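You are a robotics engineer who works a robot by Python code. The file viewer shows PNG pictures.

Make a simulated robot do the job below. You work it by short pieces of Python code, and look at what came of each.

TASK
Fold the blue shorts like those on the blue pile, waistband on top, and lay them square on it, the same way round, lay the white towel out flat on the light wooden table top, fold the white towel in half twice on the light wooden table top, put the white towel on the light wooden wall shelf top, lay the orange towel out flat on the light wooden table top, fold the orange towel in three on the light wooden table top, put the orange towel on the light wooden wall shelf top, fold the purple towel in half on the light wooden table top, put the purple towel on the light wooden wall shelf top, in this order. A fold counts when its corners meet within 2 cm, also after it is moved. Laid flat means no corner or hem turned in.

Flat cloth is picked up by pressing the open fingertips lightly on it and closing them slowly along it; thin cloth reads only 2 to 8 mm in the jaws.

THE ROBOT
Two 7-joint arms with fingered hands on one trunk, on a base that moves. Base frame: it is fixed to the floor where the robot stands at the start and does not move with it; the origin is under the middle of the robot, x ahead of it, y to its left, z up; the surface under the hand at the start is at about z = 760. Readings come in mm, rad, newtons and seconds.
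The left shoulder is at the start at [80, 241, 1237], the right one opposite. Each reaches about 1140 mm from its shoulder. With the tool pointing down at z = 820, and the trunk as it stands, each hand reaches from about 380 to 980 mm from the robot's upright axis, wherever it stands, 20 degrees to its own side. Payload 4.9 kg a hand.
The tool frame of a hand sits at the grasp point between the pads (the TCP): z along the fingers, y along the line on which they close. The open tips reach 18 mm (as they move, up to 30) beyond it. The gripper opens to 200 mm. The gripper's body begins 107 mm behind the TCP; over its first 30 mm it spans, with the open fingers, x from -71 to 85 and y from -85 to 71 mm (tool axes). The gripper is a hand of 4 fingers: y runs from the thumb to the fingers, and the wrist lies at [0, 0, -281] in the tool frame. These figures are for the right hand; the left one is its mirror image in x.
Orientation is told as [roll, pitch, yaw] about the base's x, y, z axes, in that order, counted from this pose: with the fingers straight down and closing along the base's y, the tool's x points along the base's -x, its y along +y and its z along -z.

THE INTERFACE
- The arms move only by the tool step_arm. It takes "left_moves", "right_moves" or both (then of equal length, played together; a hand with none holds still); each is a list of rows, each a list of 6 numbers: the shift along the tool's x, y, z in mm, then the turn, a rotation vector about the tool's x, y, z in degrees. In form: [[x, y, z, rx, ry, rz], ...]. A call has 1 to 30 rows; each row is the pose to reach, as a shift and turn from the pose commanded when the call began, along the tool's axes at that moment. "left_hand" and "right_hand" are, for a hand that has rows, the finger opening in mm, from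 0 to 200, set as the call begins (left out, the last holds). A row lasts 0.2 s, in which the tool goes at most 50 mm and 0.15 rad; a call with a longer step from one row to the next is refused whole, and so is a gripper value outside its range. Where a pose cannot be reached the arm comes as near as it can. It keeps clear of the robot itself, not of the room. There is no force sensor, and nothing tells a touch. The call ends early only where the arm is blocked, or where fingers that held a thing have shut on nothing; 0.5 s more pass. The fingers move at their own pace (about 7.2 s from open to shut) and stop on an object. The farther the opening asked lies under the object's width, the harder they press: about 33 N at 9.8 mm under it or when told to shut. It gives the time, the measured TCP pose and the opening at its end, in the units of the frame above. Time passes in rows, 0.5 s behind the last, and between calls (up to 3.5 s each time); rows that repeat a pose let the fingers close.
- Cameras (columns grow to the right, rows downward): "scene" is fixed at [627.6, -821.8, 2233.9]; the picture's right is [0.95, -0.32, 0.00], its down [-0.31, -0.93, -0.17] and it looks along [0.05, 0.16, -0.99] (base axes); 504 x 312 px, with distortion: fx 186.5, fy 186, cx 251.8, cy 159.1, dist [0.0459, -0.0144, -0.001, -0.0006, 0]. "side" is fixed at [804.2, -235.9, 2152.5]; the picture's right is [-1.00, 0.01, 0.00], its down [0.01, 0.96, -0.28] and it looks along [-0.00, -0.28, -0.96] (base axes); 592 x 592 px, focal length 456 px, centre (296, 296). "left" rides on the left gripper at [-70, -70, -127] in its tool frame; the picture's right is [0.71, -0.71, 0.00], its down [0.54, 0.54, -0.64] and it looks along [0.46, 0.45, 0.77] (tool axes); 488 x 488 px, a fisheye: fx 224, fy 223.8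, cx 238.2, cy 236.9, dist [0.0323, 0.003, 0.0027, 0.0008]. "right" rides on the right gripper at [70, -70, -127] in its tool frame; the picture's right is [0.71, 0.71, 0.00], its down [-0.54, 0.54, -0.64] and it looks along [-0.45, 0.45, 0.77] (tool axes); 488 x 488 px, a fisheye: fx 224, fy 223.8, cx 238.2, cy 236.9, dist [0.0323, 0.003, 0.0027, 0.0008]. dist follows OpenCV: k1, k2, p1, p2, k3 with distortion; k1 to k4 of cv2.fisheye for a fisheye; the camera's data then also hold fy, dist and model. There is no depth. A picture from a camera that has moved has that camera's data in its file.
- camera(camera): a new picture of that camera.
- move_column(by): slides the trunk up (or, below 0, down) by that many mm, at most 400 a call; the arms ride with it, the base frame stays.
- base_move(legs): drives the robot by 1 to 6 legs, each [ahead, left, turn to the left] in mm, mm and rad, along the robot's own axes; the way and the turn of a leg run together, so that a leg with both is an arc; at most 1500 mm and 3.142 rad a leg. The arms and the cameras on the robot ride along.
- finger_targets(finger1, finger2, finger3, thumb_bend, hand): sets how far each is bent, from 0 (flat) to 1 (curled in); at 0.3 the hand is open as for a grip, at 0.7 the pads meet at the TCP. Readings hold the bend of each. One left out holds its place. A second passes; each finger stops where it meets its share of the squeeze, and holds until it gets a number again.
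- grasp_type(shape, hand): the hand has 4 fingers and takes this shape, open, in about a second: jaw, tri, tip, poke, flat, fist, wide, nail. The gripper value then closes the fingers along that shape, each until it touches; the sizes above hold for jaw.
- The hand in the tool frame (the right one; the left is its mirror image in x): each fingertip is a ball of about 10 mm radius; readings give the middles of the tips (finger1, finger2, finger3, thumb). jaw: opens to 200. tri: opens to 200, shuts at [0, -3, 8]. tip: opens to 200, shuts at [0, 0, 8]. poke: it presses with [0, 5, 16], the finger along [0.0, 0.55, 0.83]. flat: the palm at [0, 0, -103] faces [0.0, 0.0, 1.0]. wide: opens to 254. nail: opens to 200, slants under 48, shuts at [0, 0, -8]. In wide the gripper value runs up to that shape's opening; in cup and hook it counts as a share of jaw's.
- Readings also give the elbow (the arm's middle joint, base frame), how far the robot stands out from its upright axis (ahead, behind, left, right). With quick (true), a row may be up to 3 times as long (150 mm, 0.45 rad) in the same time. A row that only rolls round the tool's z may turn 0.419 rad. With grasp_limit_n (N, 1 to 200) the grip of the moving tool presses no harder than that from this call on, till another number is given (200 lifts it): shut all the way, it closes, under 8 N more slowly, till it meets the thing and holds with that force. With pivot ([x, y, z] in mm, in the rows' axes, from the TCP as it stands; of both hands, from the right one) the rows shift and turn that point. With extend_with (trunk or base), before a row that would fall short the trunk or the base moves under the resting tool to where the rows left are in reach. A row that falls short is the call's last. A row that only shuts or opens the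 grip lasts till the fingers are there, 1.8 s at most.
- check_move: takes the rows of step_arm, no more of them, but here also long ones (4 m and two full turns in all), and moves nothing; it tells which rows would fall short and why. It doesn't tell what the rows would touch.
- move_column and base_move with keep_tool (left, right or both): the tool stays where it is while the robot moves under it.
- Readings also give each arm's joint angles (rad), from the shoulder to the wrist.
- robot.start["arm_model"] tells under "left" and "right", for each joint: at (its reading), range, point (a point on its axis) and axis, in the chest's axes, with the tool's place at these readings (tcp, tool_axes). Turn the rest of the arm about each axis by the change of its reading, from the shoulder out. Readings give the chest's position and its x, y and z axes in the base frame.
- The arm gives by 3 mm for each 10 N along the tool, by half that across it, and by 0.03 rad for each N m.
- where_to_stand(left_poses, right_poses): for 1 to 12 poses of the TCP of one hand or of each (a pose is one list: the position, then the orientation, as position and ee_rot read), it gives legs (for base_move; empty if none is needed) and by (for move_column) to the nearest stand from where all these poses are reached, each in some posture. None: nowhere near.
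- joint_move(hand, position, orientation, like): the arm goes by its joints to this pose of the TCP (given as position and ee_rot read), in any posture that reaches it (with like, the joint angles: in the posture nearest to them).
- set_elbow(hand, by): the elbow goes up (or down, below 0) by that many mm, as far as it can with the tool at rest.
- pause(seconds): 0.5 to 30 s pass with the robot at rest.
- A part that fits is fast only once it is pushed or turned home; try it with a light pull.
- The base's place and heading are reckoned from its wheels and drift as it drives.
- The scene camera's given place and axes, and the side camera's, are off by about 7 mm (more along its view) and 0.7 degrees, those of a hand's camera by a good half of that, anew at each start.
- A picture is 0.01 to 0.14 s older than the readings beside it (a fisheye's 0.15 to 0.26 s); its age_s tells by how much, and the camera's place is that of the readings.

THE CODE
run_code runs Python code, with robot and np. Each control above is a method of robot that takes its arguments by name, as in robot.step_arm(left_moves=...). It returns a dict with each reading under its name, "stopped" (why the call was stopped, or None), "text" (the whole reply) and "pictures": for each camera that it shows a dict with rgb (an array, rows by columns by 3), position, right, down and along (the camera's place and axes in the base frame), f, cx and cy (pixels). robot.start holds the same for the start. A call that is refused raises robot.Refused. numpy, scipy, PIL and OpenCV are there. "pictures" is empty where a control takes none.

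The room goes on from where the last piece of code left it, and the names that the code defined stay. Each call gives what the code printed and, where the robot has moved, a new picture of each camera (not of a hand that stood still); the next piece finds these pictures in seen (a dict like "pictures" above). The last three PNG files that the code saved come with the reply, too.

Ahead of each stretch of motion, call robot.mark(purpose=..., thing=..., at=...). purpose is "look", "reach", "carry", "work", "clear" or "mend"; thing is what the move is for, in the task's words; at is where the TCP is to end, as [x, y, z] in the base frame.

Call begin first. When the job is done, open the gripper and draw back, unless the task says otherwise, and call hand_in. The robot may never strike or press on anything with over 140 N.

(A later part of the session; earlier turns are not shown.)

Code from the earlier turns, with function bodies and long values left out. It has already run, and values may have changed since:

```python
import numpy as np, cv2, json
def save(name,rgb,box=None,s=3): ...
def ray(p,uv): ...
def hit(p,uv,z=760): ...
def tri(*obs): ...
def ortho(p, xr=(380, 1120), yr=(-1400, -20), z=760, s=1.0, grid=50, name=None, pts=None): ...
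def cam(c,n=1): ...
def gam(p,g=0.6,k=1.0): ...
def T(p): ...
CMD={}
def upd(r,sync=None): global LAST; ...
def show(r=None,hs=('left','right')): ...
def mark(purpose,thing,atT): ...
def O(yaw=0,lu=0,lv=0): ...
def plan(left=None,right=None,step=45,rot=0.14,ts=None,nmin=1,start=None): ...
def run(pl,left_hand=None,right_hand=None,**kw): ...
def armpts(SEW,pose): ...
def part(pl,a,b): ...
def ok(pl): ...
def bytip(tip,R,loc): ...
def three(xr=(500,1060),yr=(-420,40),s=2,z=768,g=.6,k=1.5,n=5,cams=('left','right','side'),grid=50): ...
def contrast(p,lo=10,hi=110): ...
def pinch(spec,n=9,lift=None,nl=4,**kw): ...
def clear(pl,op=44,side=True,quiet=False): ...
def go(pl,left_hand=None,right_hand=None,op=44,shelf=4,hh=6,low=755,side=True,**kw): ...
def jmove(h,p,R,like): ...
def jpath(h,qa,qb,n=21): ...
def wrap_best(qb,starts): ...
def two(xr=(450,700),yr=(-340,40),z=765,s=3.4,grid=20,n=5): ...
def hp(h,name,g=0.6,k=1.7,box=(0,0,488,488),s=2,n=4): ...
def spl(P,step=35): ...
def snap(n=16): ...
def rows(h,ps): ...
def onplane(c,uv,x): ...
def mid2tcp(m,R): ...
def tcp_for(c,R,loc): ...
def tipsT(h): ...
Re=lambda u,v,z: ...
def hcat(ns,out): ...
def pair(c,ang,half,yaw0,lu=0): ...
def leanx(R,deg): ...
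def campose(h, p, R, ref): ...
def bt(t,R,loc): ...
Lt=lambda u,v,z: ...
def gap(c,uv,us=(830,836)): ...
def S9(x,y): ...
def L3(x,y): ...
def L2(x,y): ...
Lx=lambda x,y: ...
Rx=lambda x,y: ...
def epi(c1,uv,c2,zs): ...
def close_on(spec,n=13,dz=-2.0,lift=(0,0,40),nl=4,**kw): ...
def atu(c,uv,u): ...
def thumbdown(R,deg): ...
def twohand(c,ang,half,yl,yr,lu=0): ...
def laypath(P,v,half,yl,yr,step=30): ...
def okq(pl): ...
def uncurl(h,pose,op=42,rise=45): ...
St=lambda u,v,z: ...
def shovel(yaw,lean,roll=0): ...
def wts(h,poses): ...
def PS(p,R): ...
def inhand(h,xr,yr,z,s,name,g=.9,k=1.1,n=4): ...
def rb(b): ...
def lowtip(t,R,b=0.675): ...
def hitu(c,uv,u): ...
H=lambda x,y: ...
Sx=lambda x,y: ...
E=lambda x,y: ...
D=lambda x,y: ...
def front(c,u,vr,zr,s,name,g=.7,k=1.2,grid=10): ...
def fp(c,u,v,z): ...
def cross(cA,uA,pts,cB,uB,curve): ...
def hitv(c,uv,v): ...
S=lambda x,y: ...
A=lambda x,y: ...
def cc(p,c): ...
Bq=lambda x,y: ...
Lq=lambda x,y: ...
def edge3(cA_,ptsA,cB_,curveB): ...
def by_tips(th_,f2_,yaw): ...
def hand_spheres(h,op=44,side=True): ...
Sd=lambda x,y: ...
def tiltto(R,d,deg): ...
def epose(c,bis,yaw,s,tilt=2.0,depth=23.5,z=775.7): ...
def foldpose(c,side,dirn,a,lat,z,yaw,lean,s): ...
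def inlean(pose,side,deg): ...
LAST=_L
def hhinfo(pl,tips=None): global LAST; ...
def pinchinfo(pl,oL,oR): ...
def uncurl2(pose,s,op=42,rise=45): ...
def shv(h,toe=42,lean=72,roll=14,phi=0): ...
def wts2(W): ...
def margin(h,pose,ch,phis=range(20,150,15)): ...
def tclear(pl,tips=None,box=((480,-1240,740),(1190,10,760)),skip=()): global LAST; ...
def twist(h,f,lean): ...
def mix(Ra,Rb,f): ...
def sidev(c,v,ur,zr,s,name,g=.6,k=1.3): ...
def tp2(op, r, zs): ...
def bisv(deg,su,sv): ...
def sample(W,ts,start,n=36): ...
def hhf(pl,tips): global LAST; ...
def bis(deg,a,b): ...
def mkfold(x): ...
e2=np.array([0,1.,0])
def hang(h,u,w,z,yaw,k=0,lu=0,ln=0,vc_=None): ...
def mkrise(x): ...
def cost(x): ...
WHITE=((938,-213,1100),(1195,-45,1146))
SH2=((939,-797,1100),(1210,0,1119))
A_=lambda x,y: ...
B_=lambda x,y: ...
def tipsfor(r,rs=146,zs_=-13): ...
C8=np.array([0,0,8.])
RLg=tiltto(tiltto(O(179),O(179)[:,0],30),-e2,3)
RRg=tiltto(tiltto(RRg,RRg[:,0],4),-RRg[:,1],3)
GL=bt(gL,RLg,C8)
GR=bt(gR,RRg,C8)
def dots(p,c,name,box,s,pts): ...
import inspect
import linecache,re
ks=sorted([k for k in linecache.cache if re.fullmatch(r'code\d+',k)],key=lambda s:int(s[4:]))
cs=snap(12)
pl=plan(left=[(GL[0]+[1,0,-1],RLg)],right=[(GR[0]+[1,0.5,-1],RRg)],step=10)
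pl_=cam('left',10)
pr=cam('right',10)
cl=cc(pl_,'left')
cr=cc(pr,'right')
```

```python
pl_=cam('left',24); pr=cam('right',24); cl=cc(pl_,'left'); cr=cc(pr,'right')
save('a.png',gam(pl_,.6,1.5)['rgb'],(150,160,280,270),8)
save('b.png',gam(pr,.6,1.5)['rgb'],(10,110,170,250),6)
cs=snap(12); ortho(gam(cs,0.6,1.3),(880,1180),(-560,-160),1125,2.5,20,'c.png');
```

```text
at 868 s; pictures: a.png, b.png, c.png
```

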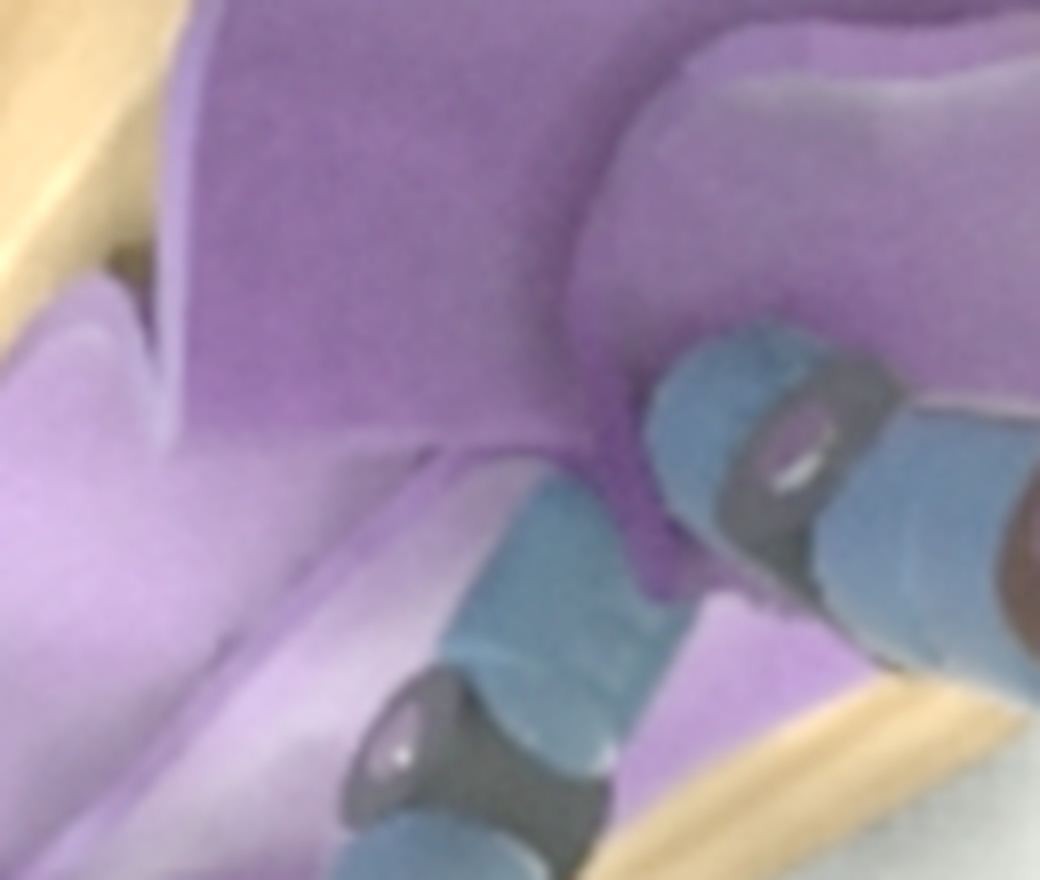

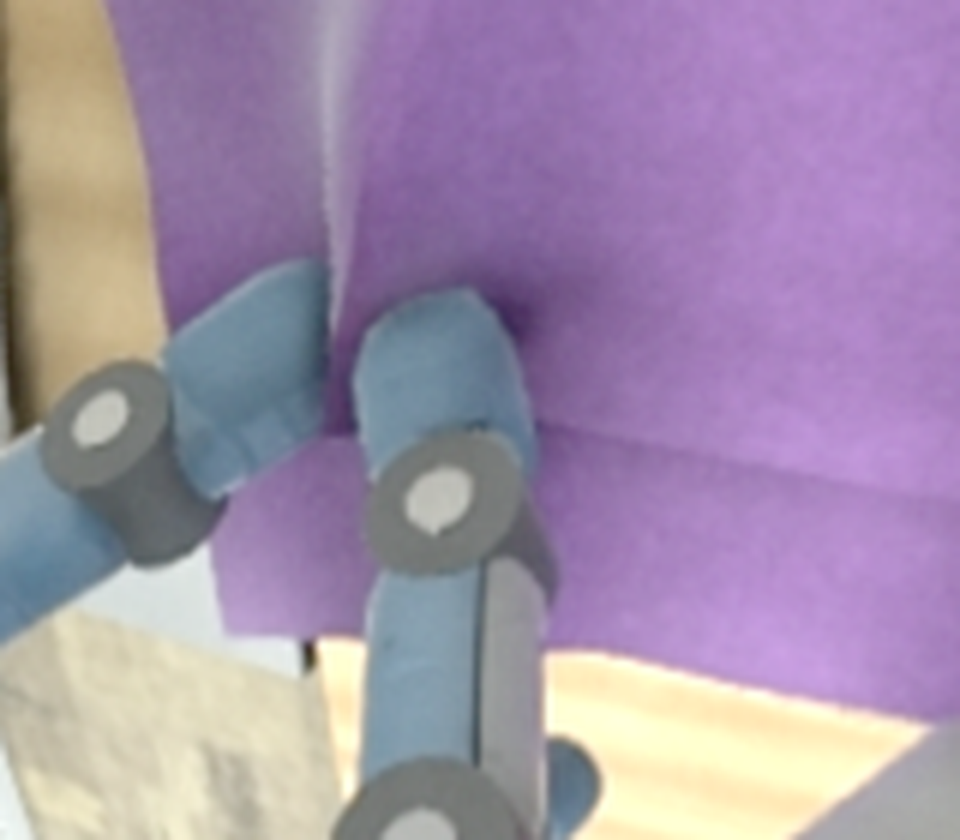

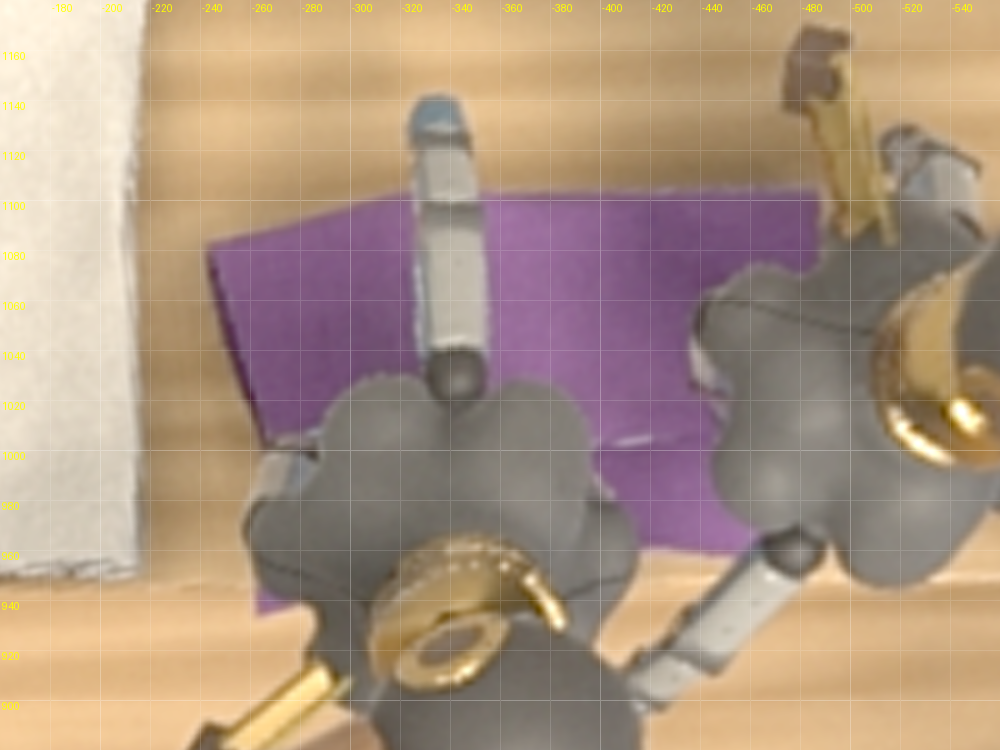

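```python
pl=plan(left=[(CMD['left'][0]+[0,0,20],RLg)],right=[(CMD['right'][0]+[0,0,20],RRg)],step=9)
run(pl); show()
print(tipsT('left'),tipsT('right'))
pl_=cam('left',14); pr=cam('right',14); cl=cc(pl_,'left'); cr=cc(pr,'right')
save('a.png',gam(pl_,.55,1.35)['rgb'],(90,70,340,320),4)
save('b.png',gam(pr,.55,1.35)['rgb'],(10,30,360,300),3)
```

```text
t 869.1 base T [ 130. -363.] 0.2 chest z 1239.4
left: T [ 997.1 -313.3 1178. ] rpy [   3.5   29.8 -179.5] open 0.0 elbow [ 618.   37. 1344.] q [ 0.46  1.79 -1.41  1.49  1.35 -1.44 -0.52] err [-0.9  0.3  0.8]
   tips [[-126.0, -0.4, 1.1], [0.3, 11.8, 10.3], [115.0, 0.2, 6.3], [-0.1, -9.3, 9.4]] [0.18, 0.68, 0.26, 0.7]
right: T [1000.4 -449.4 1179.5] rpy [ -3.    4.  154.8] open 0.0 elbow [ 641. -682. 1348.] q [ 0.28  1.8  -1.39  0.95 -1.53  1.77 -0.43] err [-0.5  0.3  1. ]
   tips [[115.9, 0.2, 5.3], [-2.1, 9.8, 11.4], [-116.5, -0.1, 5.3], [-0.1, -2.5, 10.3]] [0.26, 0.67, 0.26, 0.7]
[[ 888.4 -313.8 1114.4]
 [1002.3 -325.6 1169.9]
 [1100.1 -313.  1229.7]
 [1001.9 -304.5 1169.3]] [[1105.3 -498.8 1182.3]
 [ 995.3 -457.2 1167.5]
 [ 895.7 -399.6 1166.1]
 [1002.2 -446.9 1169.4]]
at 869 s; pictures: scene, right, left, side, a.png, b.png
```

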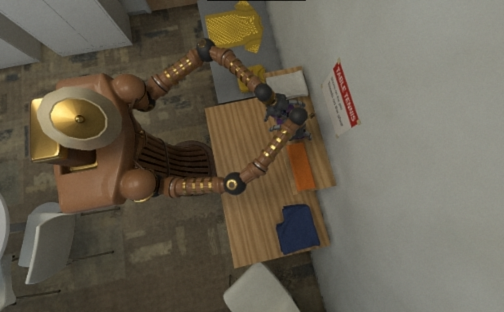

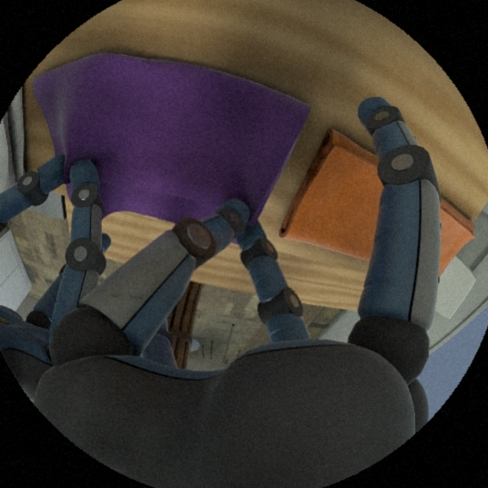

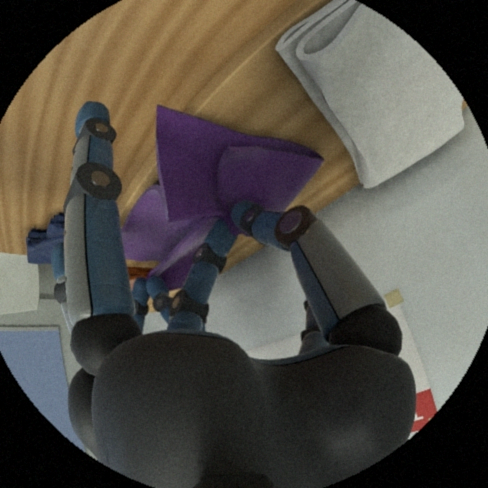

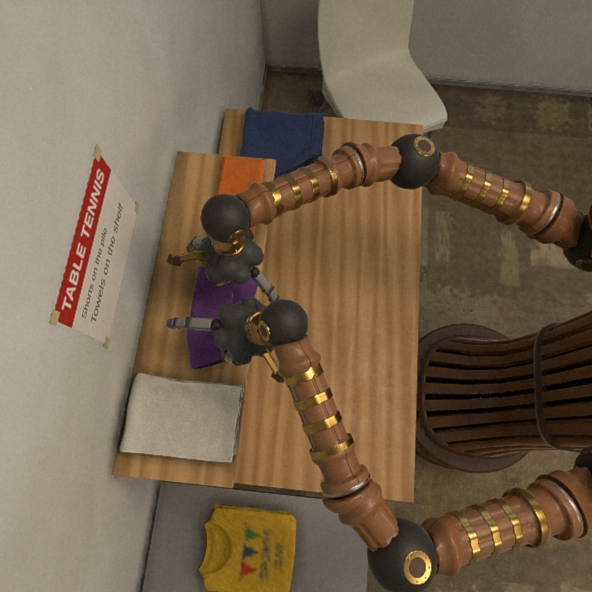

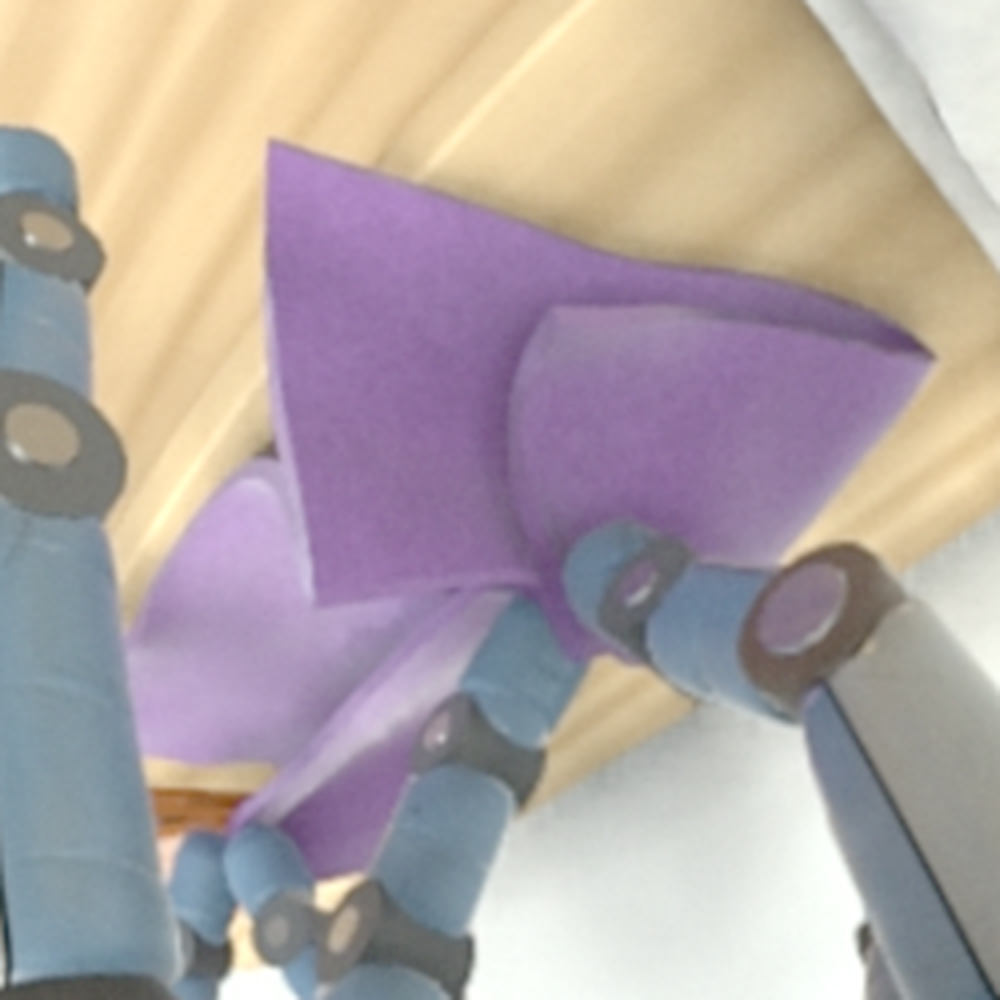

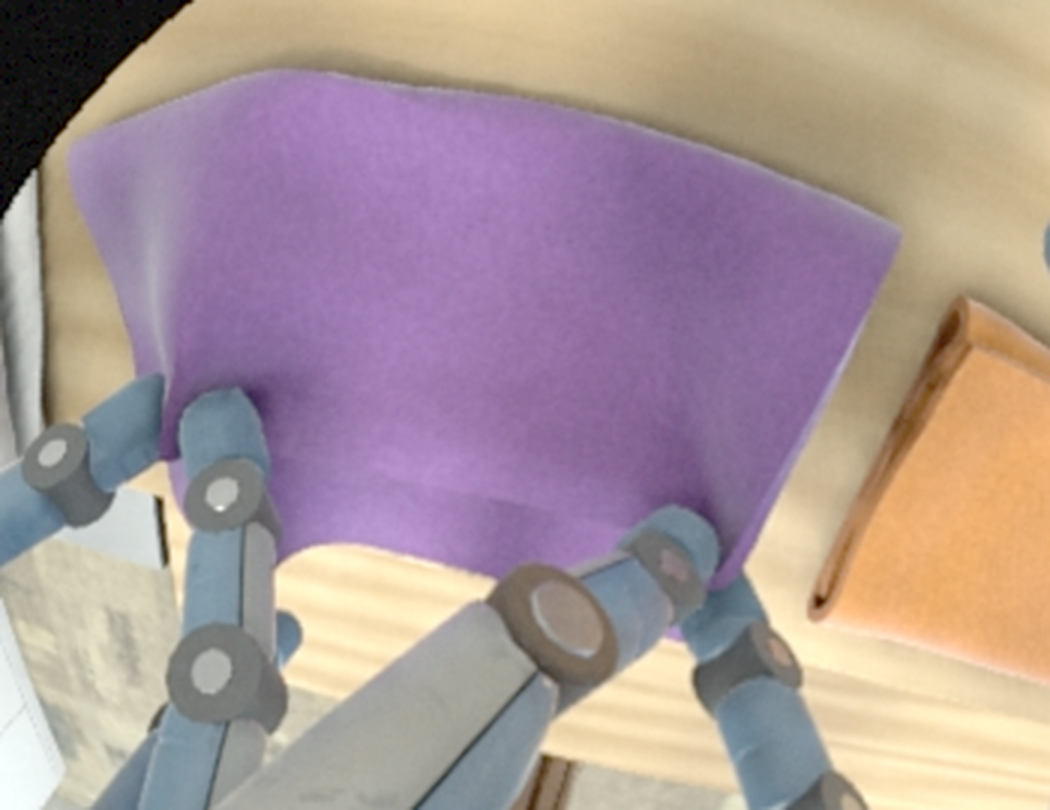

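```python
def lk(n=10,bl=(90,70,340,320),br=(10,30,360,300),sl=4,sr=3):
    global pl_,pr,cl,cr
    pl_=cam('left',n); pr=cam('right',n); cl=cc(pl_,'left'); cr=cc(pr,'right')
    save('a.png',gam(pl_,.55,1.35)['rgb'],bl,sl); save('b.png',gam(pr,.55,1.35)['rgb'],br,sr)
upd(robot.finger_targets(finger2=0.678,thumb_bend=0.682,hand='left')); show(hs=('left',)); lk()
```

```text
t 870.0 base T [ 130. -363.] 0.2 chest z 1239.5
left: T [ 997.3 -313.8 1178.1] rpy [   3.4   29.8 -179.5] open 112.0 elbow [ 618.   36. 1344.] q [ 0.46  1.79 -1.41  1.49  1.35 -1.44 -0.52] err [-0.7 -0.3  0.9]
   tips [[-126.0, -0.4, 1.1], [0.0, 16.9, 7.3], [115.0, 0.2, 6.3], [1.0, -15.3, 8.4]] [0.18, 0.67, 0.26, 0.68]
at 870 s; pictures: scene, left, side, a.png, b.png
```

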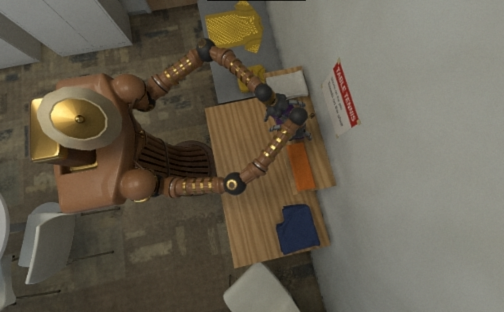

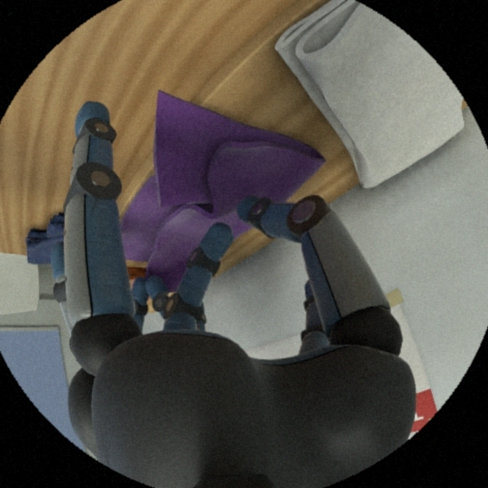

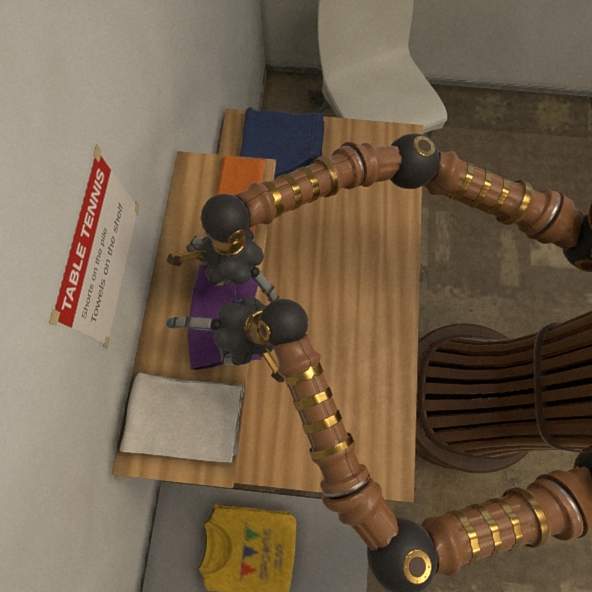

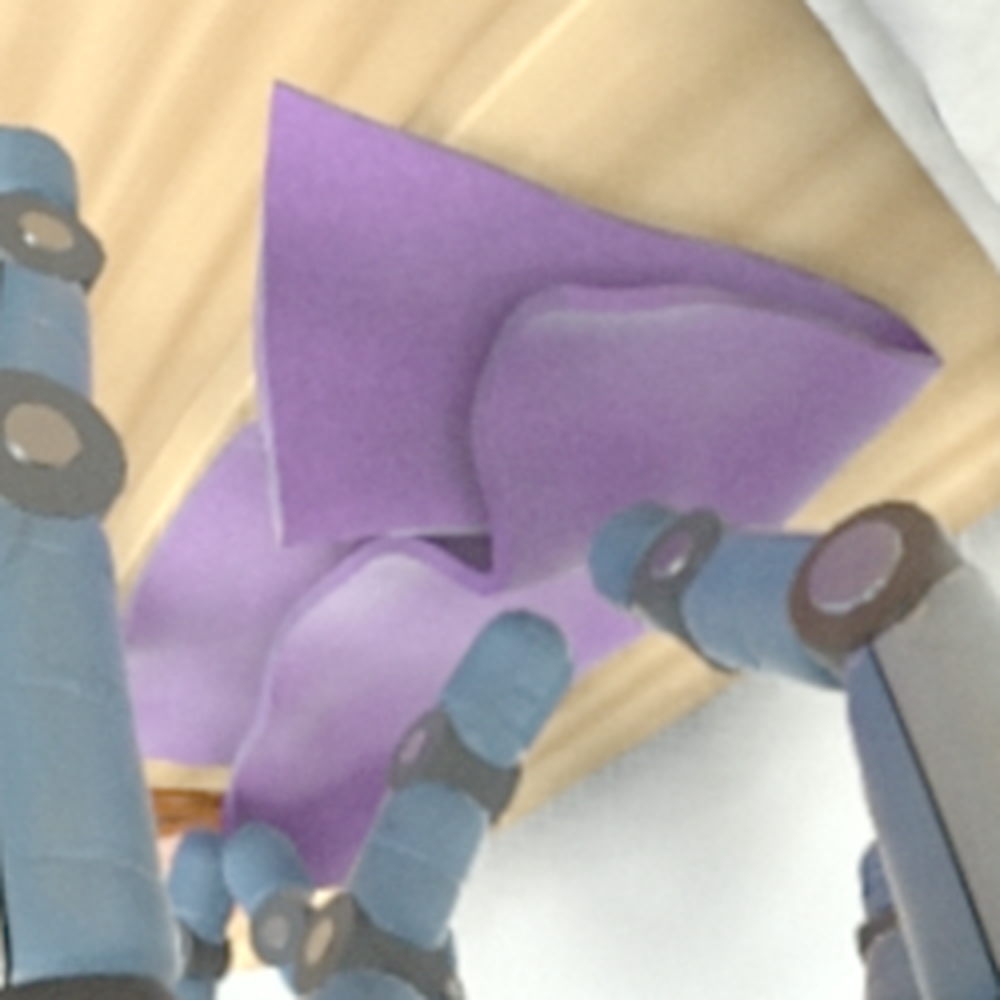

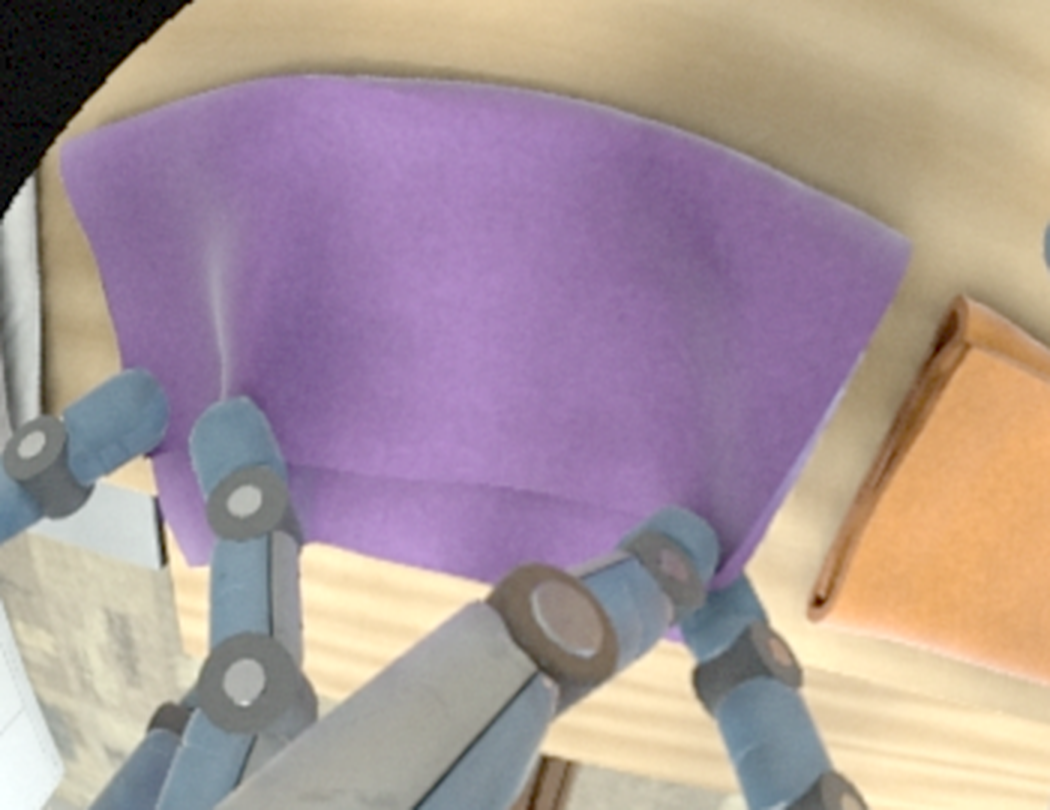

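```python
pl_=cam('left',30); pr=cam('right',30); cl=cc(pl_,'left'); cr=cc(pr,'right')
A_=lambda x,y:(90+x/4,70+y/4); B_=lambda x,y:(10+x/3,30+y/3)
def planehit(c,uv,c2,uv1,uv2):
    n=np.cross(ray(c2,uv1),ray(c2,uv2)); d=ray(c,uv); t=((c2['position']-c['position'])@n)/(d@n); return (c['position']+t*d).round(1)
print(cl['position'],cr['position'])
for a in((492,592),(540,575),(585,558)): print(a,planehit(cl,A_(*a),cr,B_(213,250),B_(226,395)))
print('lower L',tri((cl,A_(275,80)),(cr,B_(190,566))))
print('spine L',tri((cl,A_(943,362)),(cr,B_(62,152))))
for z in(1124,1132,1140): print('upper L',z,hit(cl,A_(535,305),z).round(1))
for v in(-315,-322,-330,-338): print(v,'lower apex',hitv(cl,A_(283,545),v),hitv(cl,A_(490,533),v),'upper',hitv(cl,A_(492,592),v))
save('a.png',gam(pl_,.6,1.5)['rgb'],(140,150,270,260),8)
save('b.png',gam(pr,.6,1.5)['rgb'],(10,90,170,240),6)
cs=snap(12); ortho(gam(cs,0.6,1.3),(880,1180),(-560,-160),1125,2.5,20,'c.png');
```

```text
[ 869.90958639 -235.2767133  1252.4796631 ] [1078.90793468 -421.13757318 1311.80589431]
(492, 592) [ 990.3 -328.1 1161.6]
(540, 575) [1001.2 -323.3 1157.9]
(585, 558) [1012.1 -318.3 1154. ]
lower L (array([ 912.71116745, -279.02925161, 1119.35708983]), [0.3102024844420403, 0.3102024844420004])
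spine L (array([1061.44068372, -236.33223791, 1136.48752186]), [1.0815281842599351, 1.0815281842599815])
upper L 1124 [ 977.9 -287.9 1124. ]
upper L 1132 [ 971.1 -284.6 1132. ]
upper L 1140 [ 964.4 -281.3 1140. ]
-315 lower apex [ 931.6 -315.  1176.3] [ 978.1 -315.  1160.2] upper [ 973.3 -315.  1174.5]
-322 lower apex [ 937.  -322.  1169.6] [ 987.6 -322.  1152.1] upper [ 982.4 -322.  1167.6]
-330 lower apex [ 943.2 -330.  1162. ] [ 998.5 -330.  1142.8] upper [ 992.8 -330.  1159.8]
-338 lower apex [ 949.4 -338.  1154.3] [1009.4 -338.  1133.6] upper [1003.1 -338.  1151.9]
at 870 s; pictures: a.png, b.png, c.png
```

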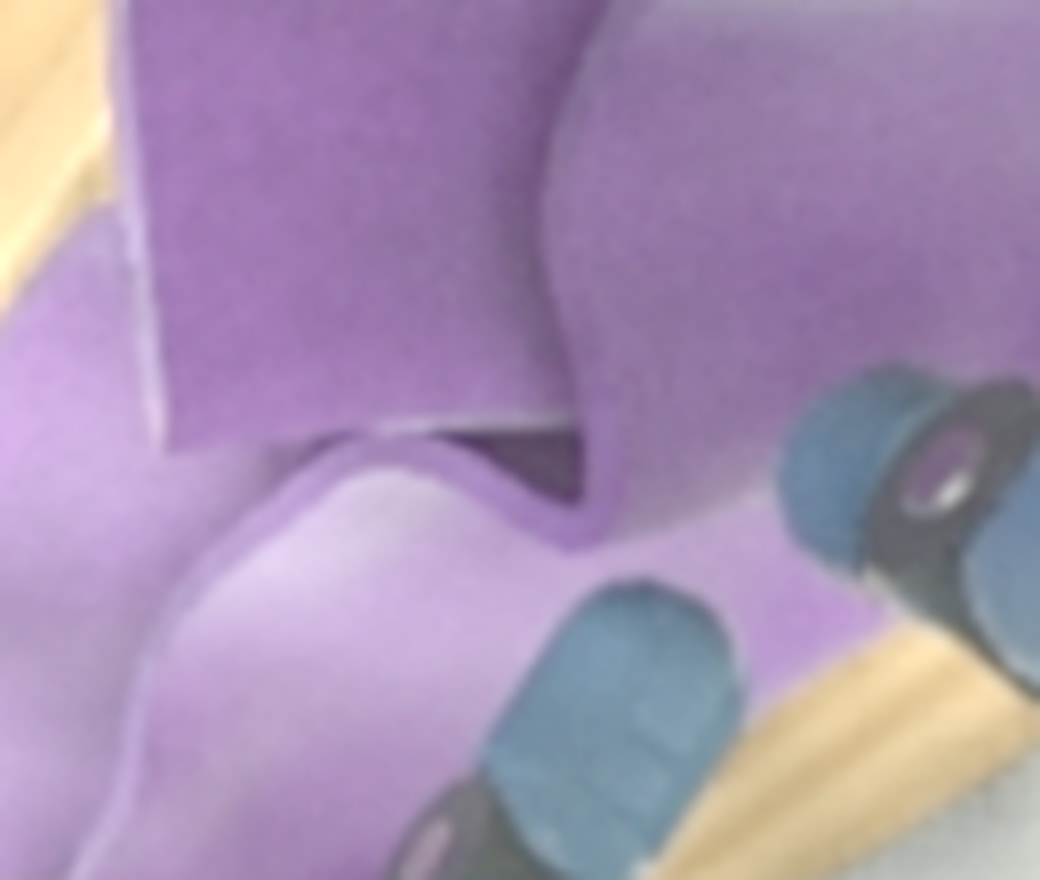

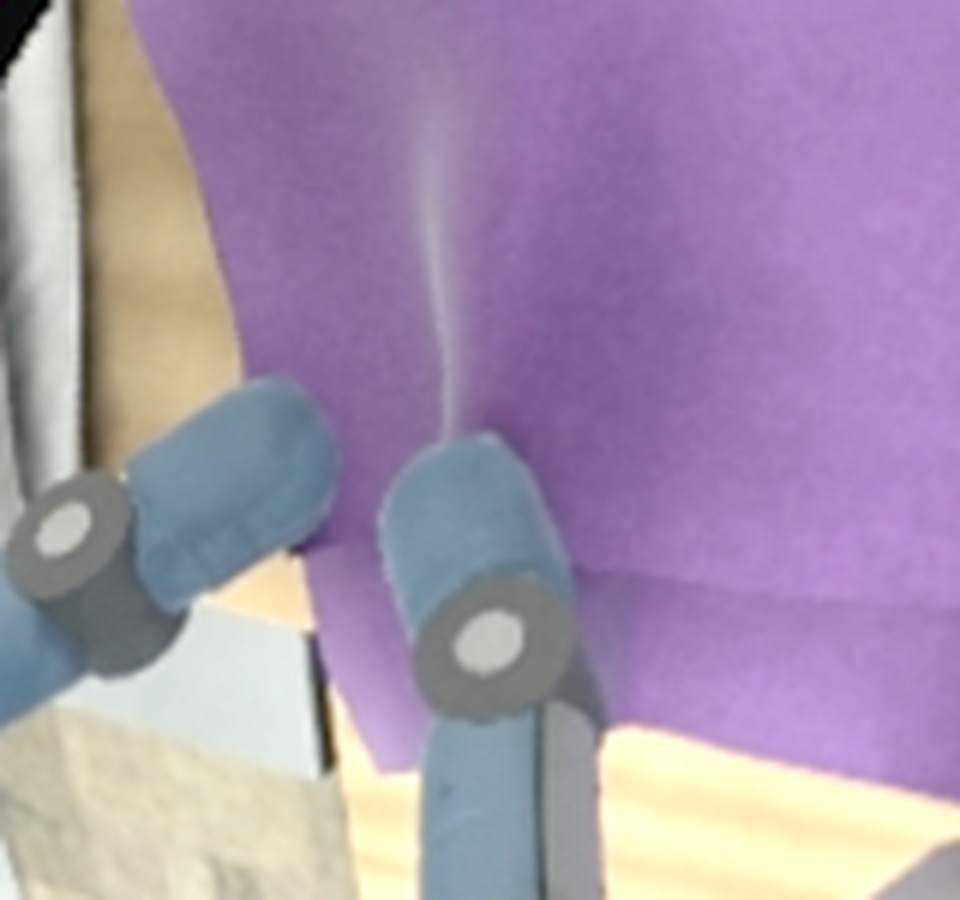

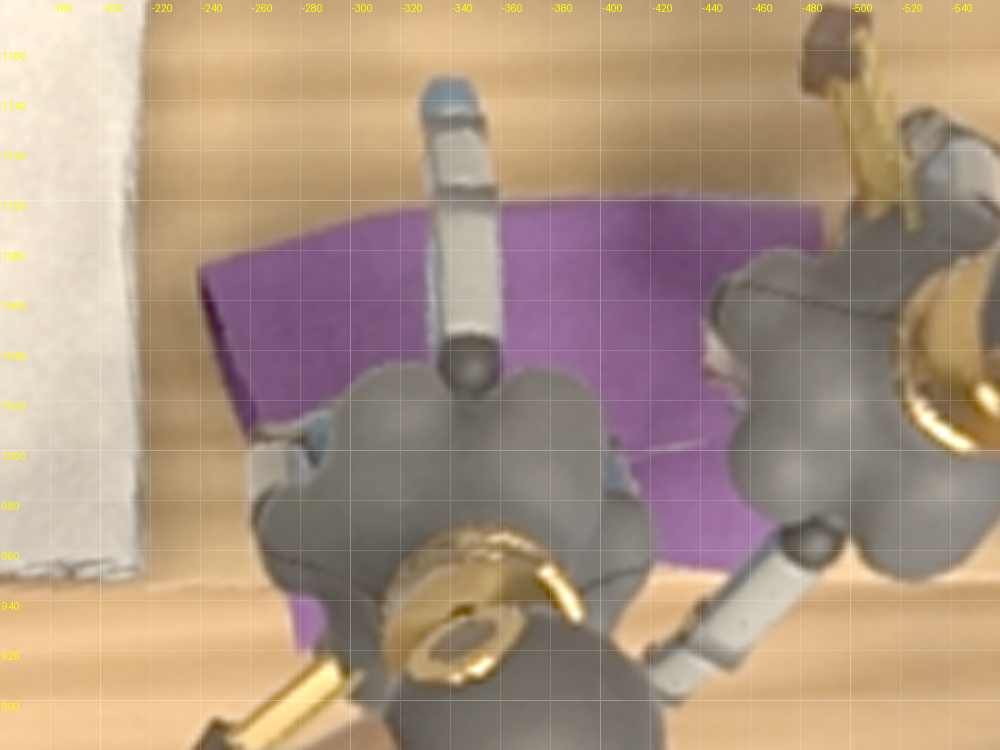

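```python
gL=np.array([996,-326,1156.])
for yl,ll,lv in((179,30,3),(179,30,7),(179,30,10),(186,30,7),(172,30,7),(179,38,7),(179,24,8)):
    R_=tiltto(tiltto(O(yl),O(yl)[:,0],ll),-e2,lv)
    p={'left':[bt(gL,R_,C8)],'right':[CMD['right']]}
    out=[]
    for t in(tipsfor(21),tipsfor(11,116,6)):
        t['right']=LAST['right_fingertips']; out.append(hhinfo(p,t))
    print((yl,ll,lv),out,[[v[0] for v in tclear({'left':p['left']},t,box=b,skip=(12,13,26,27)).values()] for t in(tipsfor(21),tipsfor(11,116,6)) for b in(WHITE,SH2)])
```

```text
(179, 30, 3) [[(12, 29, 33)], [(12, 29, 33)]] [[(60, 25)], [(57, 25)], [(63, 25)], [(34, 6)]]
(179, 30, 7) [[(20, 29, 33)], [(20, 29, 33)]] [[(56, 25)], [(53, 25)], [(59, 24)], [(34, 6)]]
(179, 30, 10) [[(27, 29, 33)], [(27, 29, 33)]] [[(53, 25)], [(50, 25)], [(55, 24)], [(34, 6)]]
(186, 30, 7) [[(14, 29, 33)], [(14, 29, 33)]] [[(58, 25)], [(53, 25)], [(62, 25)], [(34, 6)]]
(172, 30, 7) [[(27, 29, 33)], [(27, 29, 33)]] [[(54, 25)], [(53, 25)], [(57, 24)], [(33, 6)]]
(179, 38, 7) [[(21, 8, 16)], [(21, 8, 16)]] [[(55, 25)], [(50, 25)], [(56, 24)], [(28, 6)]]
(179, 24, 8) [[(18, 30, 33)], [(18, 30, 33)]] [[(56, 25)], [(54, 25)], [(60, 25)], [(40, 6)]]
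at 870 s; pictures: none, as the robot has not moved
```

```python
RLg=tiltto(tiltto(O(181),O(181)[:,0],30),-e2,5); GL=bt(gL+[0.8,0,-0.8],RLg,C8)
pl=plan(left=[(GL[0]+[2,-1,13],mix(CMD['left'][1],RLg,.8)),GL],step=6,nmin=5)
mark('mend','purple towel',GL[0])
run(pl,left_hand=20); show(hs=('left',)); print(tipsT('left'))
lk(14,(140,150,290,280),(10,90,170,240),7,6)
```

```text
t 871.9 base T [ 130. -363.] 0.2 chest z 1239.8
left: T [ 991.9 -326.  1163.3] rpy [   5.7   29.5 -176.1] open 20.5 elbow [ 620.   34. 1337.] q [ 0.45  1.78 -1.42  1.51  1.34 -1.42 -0.44] err [-0.9 -0.5  1.2]
   tips [[-143.1, -0.1, -11.0], [-0.2, 20.5, 7.4], [145.7, -0.5, -12.3], [0.2, -20.2, 7.8]] [0.0, 0.66, 0.0, 0.66]
[[ 862.1 -333.6 1102.3]
 [ 995.7 -346.9 1158.6]
 [1112.3 -316.1 1245.7]
 [ 995.5 -306.4 1154.9]]
at 872 s; pictures: scene, left, side, a.png, b.png
```

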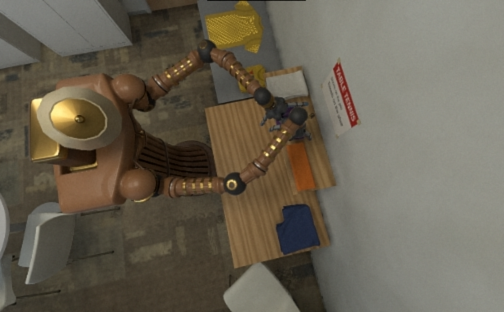

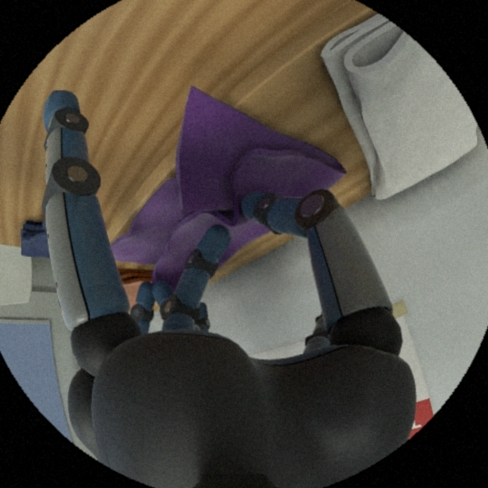

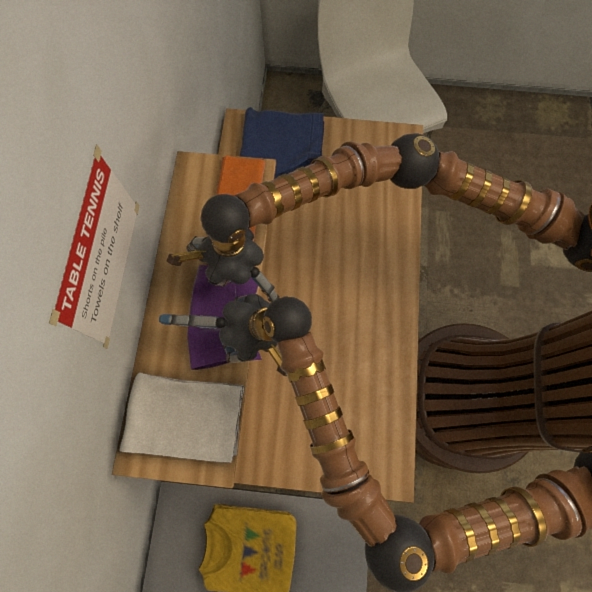

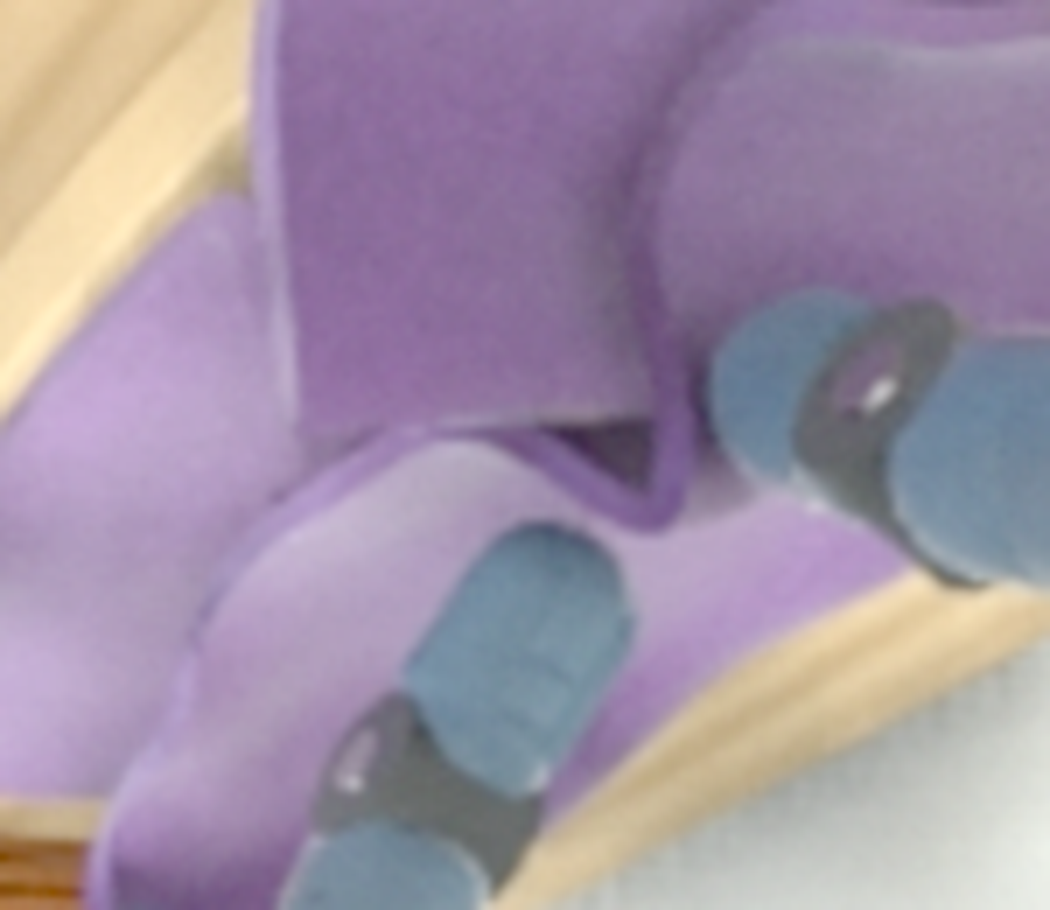

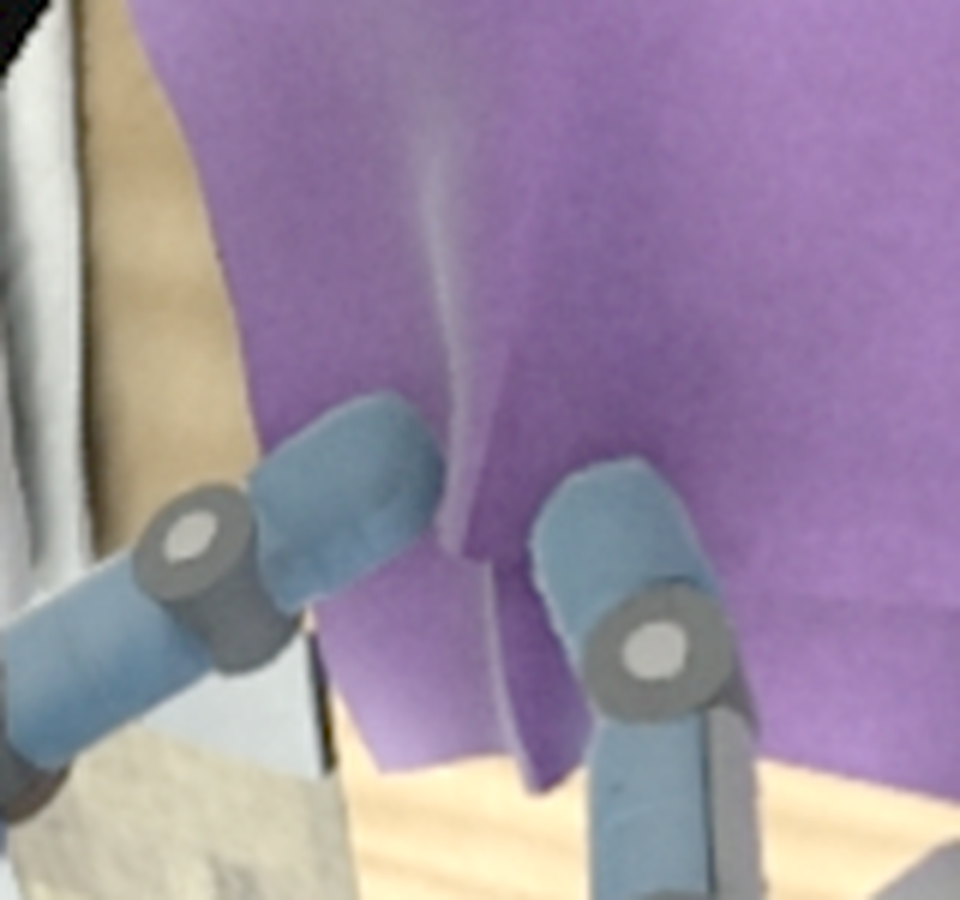

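```python
A_=lambda x,y:(140+x/7,150+y/7); B_=lambda x,y:(10+x/6,90+y/6)
print('up',tri((cl,A_(655,528)),(cr,B_(450,555))))
print('lo hem',tri((cl,A_(300,445)),(cr,B_(540,795))))
for a in((420,425),(540,422),(645,415)): print(planehit(cl,A_(*a),cr,B_(487,570),B_(500,690)))
print(tri((cl,A_(780,372)),(cr,B_(385,460))),tri((cl,A_(562,590)),(cr,B_(595,525))))
```

```text
up (array([ 988.75466977, -325.98167804, 1161.93928736]), [1.0976675479892941, 1.0976675479891613])
lo hem (array([ 949.06921498, -336.51977734, 1156.06082112]), [0.004993826309779444, 0.004993826309903585])
[ 958.8 -330.  1155.2]
[ 973.2 -326.7 1152.7]
[ 987.3 -323.1 1149.8]
(array([ 994.66151777, -308.13255245, 1151.37436147]), [1.6123029865090734, 1.612302986508881]) (array([ 996.32593918, -345.69992784, 1157.30678205]), [0.7129909629051532, 0.7129909629051167])
at 872 s; pictures: none, as the robot has not moved
```

```python
close_on({'left':(-1,1,0)},n=7,dz=0.5,lift=(0,0,16),nl=3); show(hs=('left',)); print(tipsT('left'))
lk(12)
```

```text
t 875.6 base T [ 130. -363.] 0.2 chest z 1239.8
left: T [ 990.5 -324.7 1179.2] rpy [   5.7   29.6 -176.1] open 0.0 elbow [ 619.   33. 1344.] q [ 0.45  1.79 -1.4   1.5   1.35 -1.44 -0.45] err [-1.3 -0.3  0.7]
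   tips [[-113.9, -0.5, 6.4], [0.7, 12.6, 11.5], [116.2, -0.6, 6.2], [0.2, -6.0, 10.9]] [0.26, 0.67, 0.26, 0.7]
[[ 894.9 -331.3 1117.3]
 [ 997.1 -338.  1170.7]
 [1094.4 -317.7 1231.2]
 [ 996.  -319.4 1169.4]]
at 876 s; pictures: scene, left, side, a.png, b.png
```

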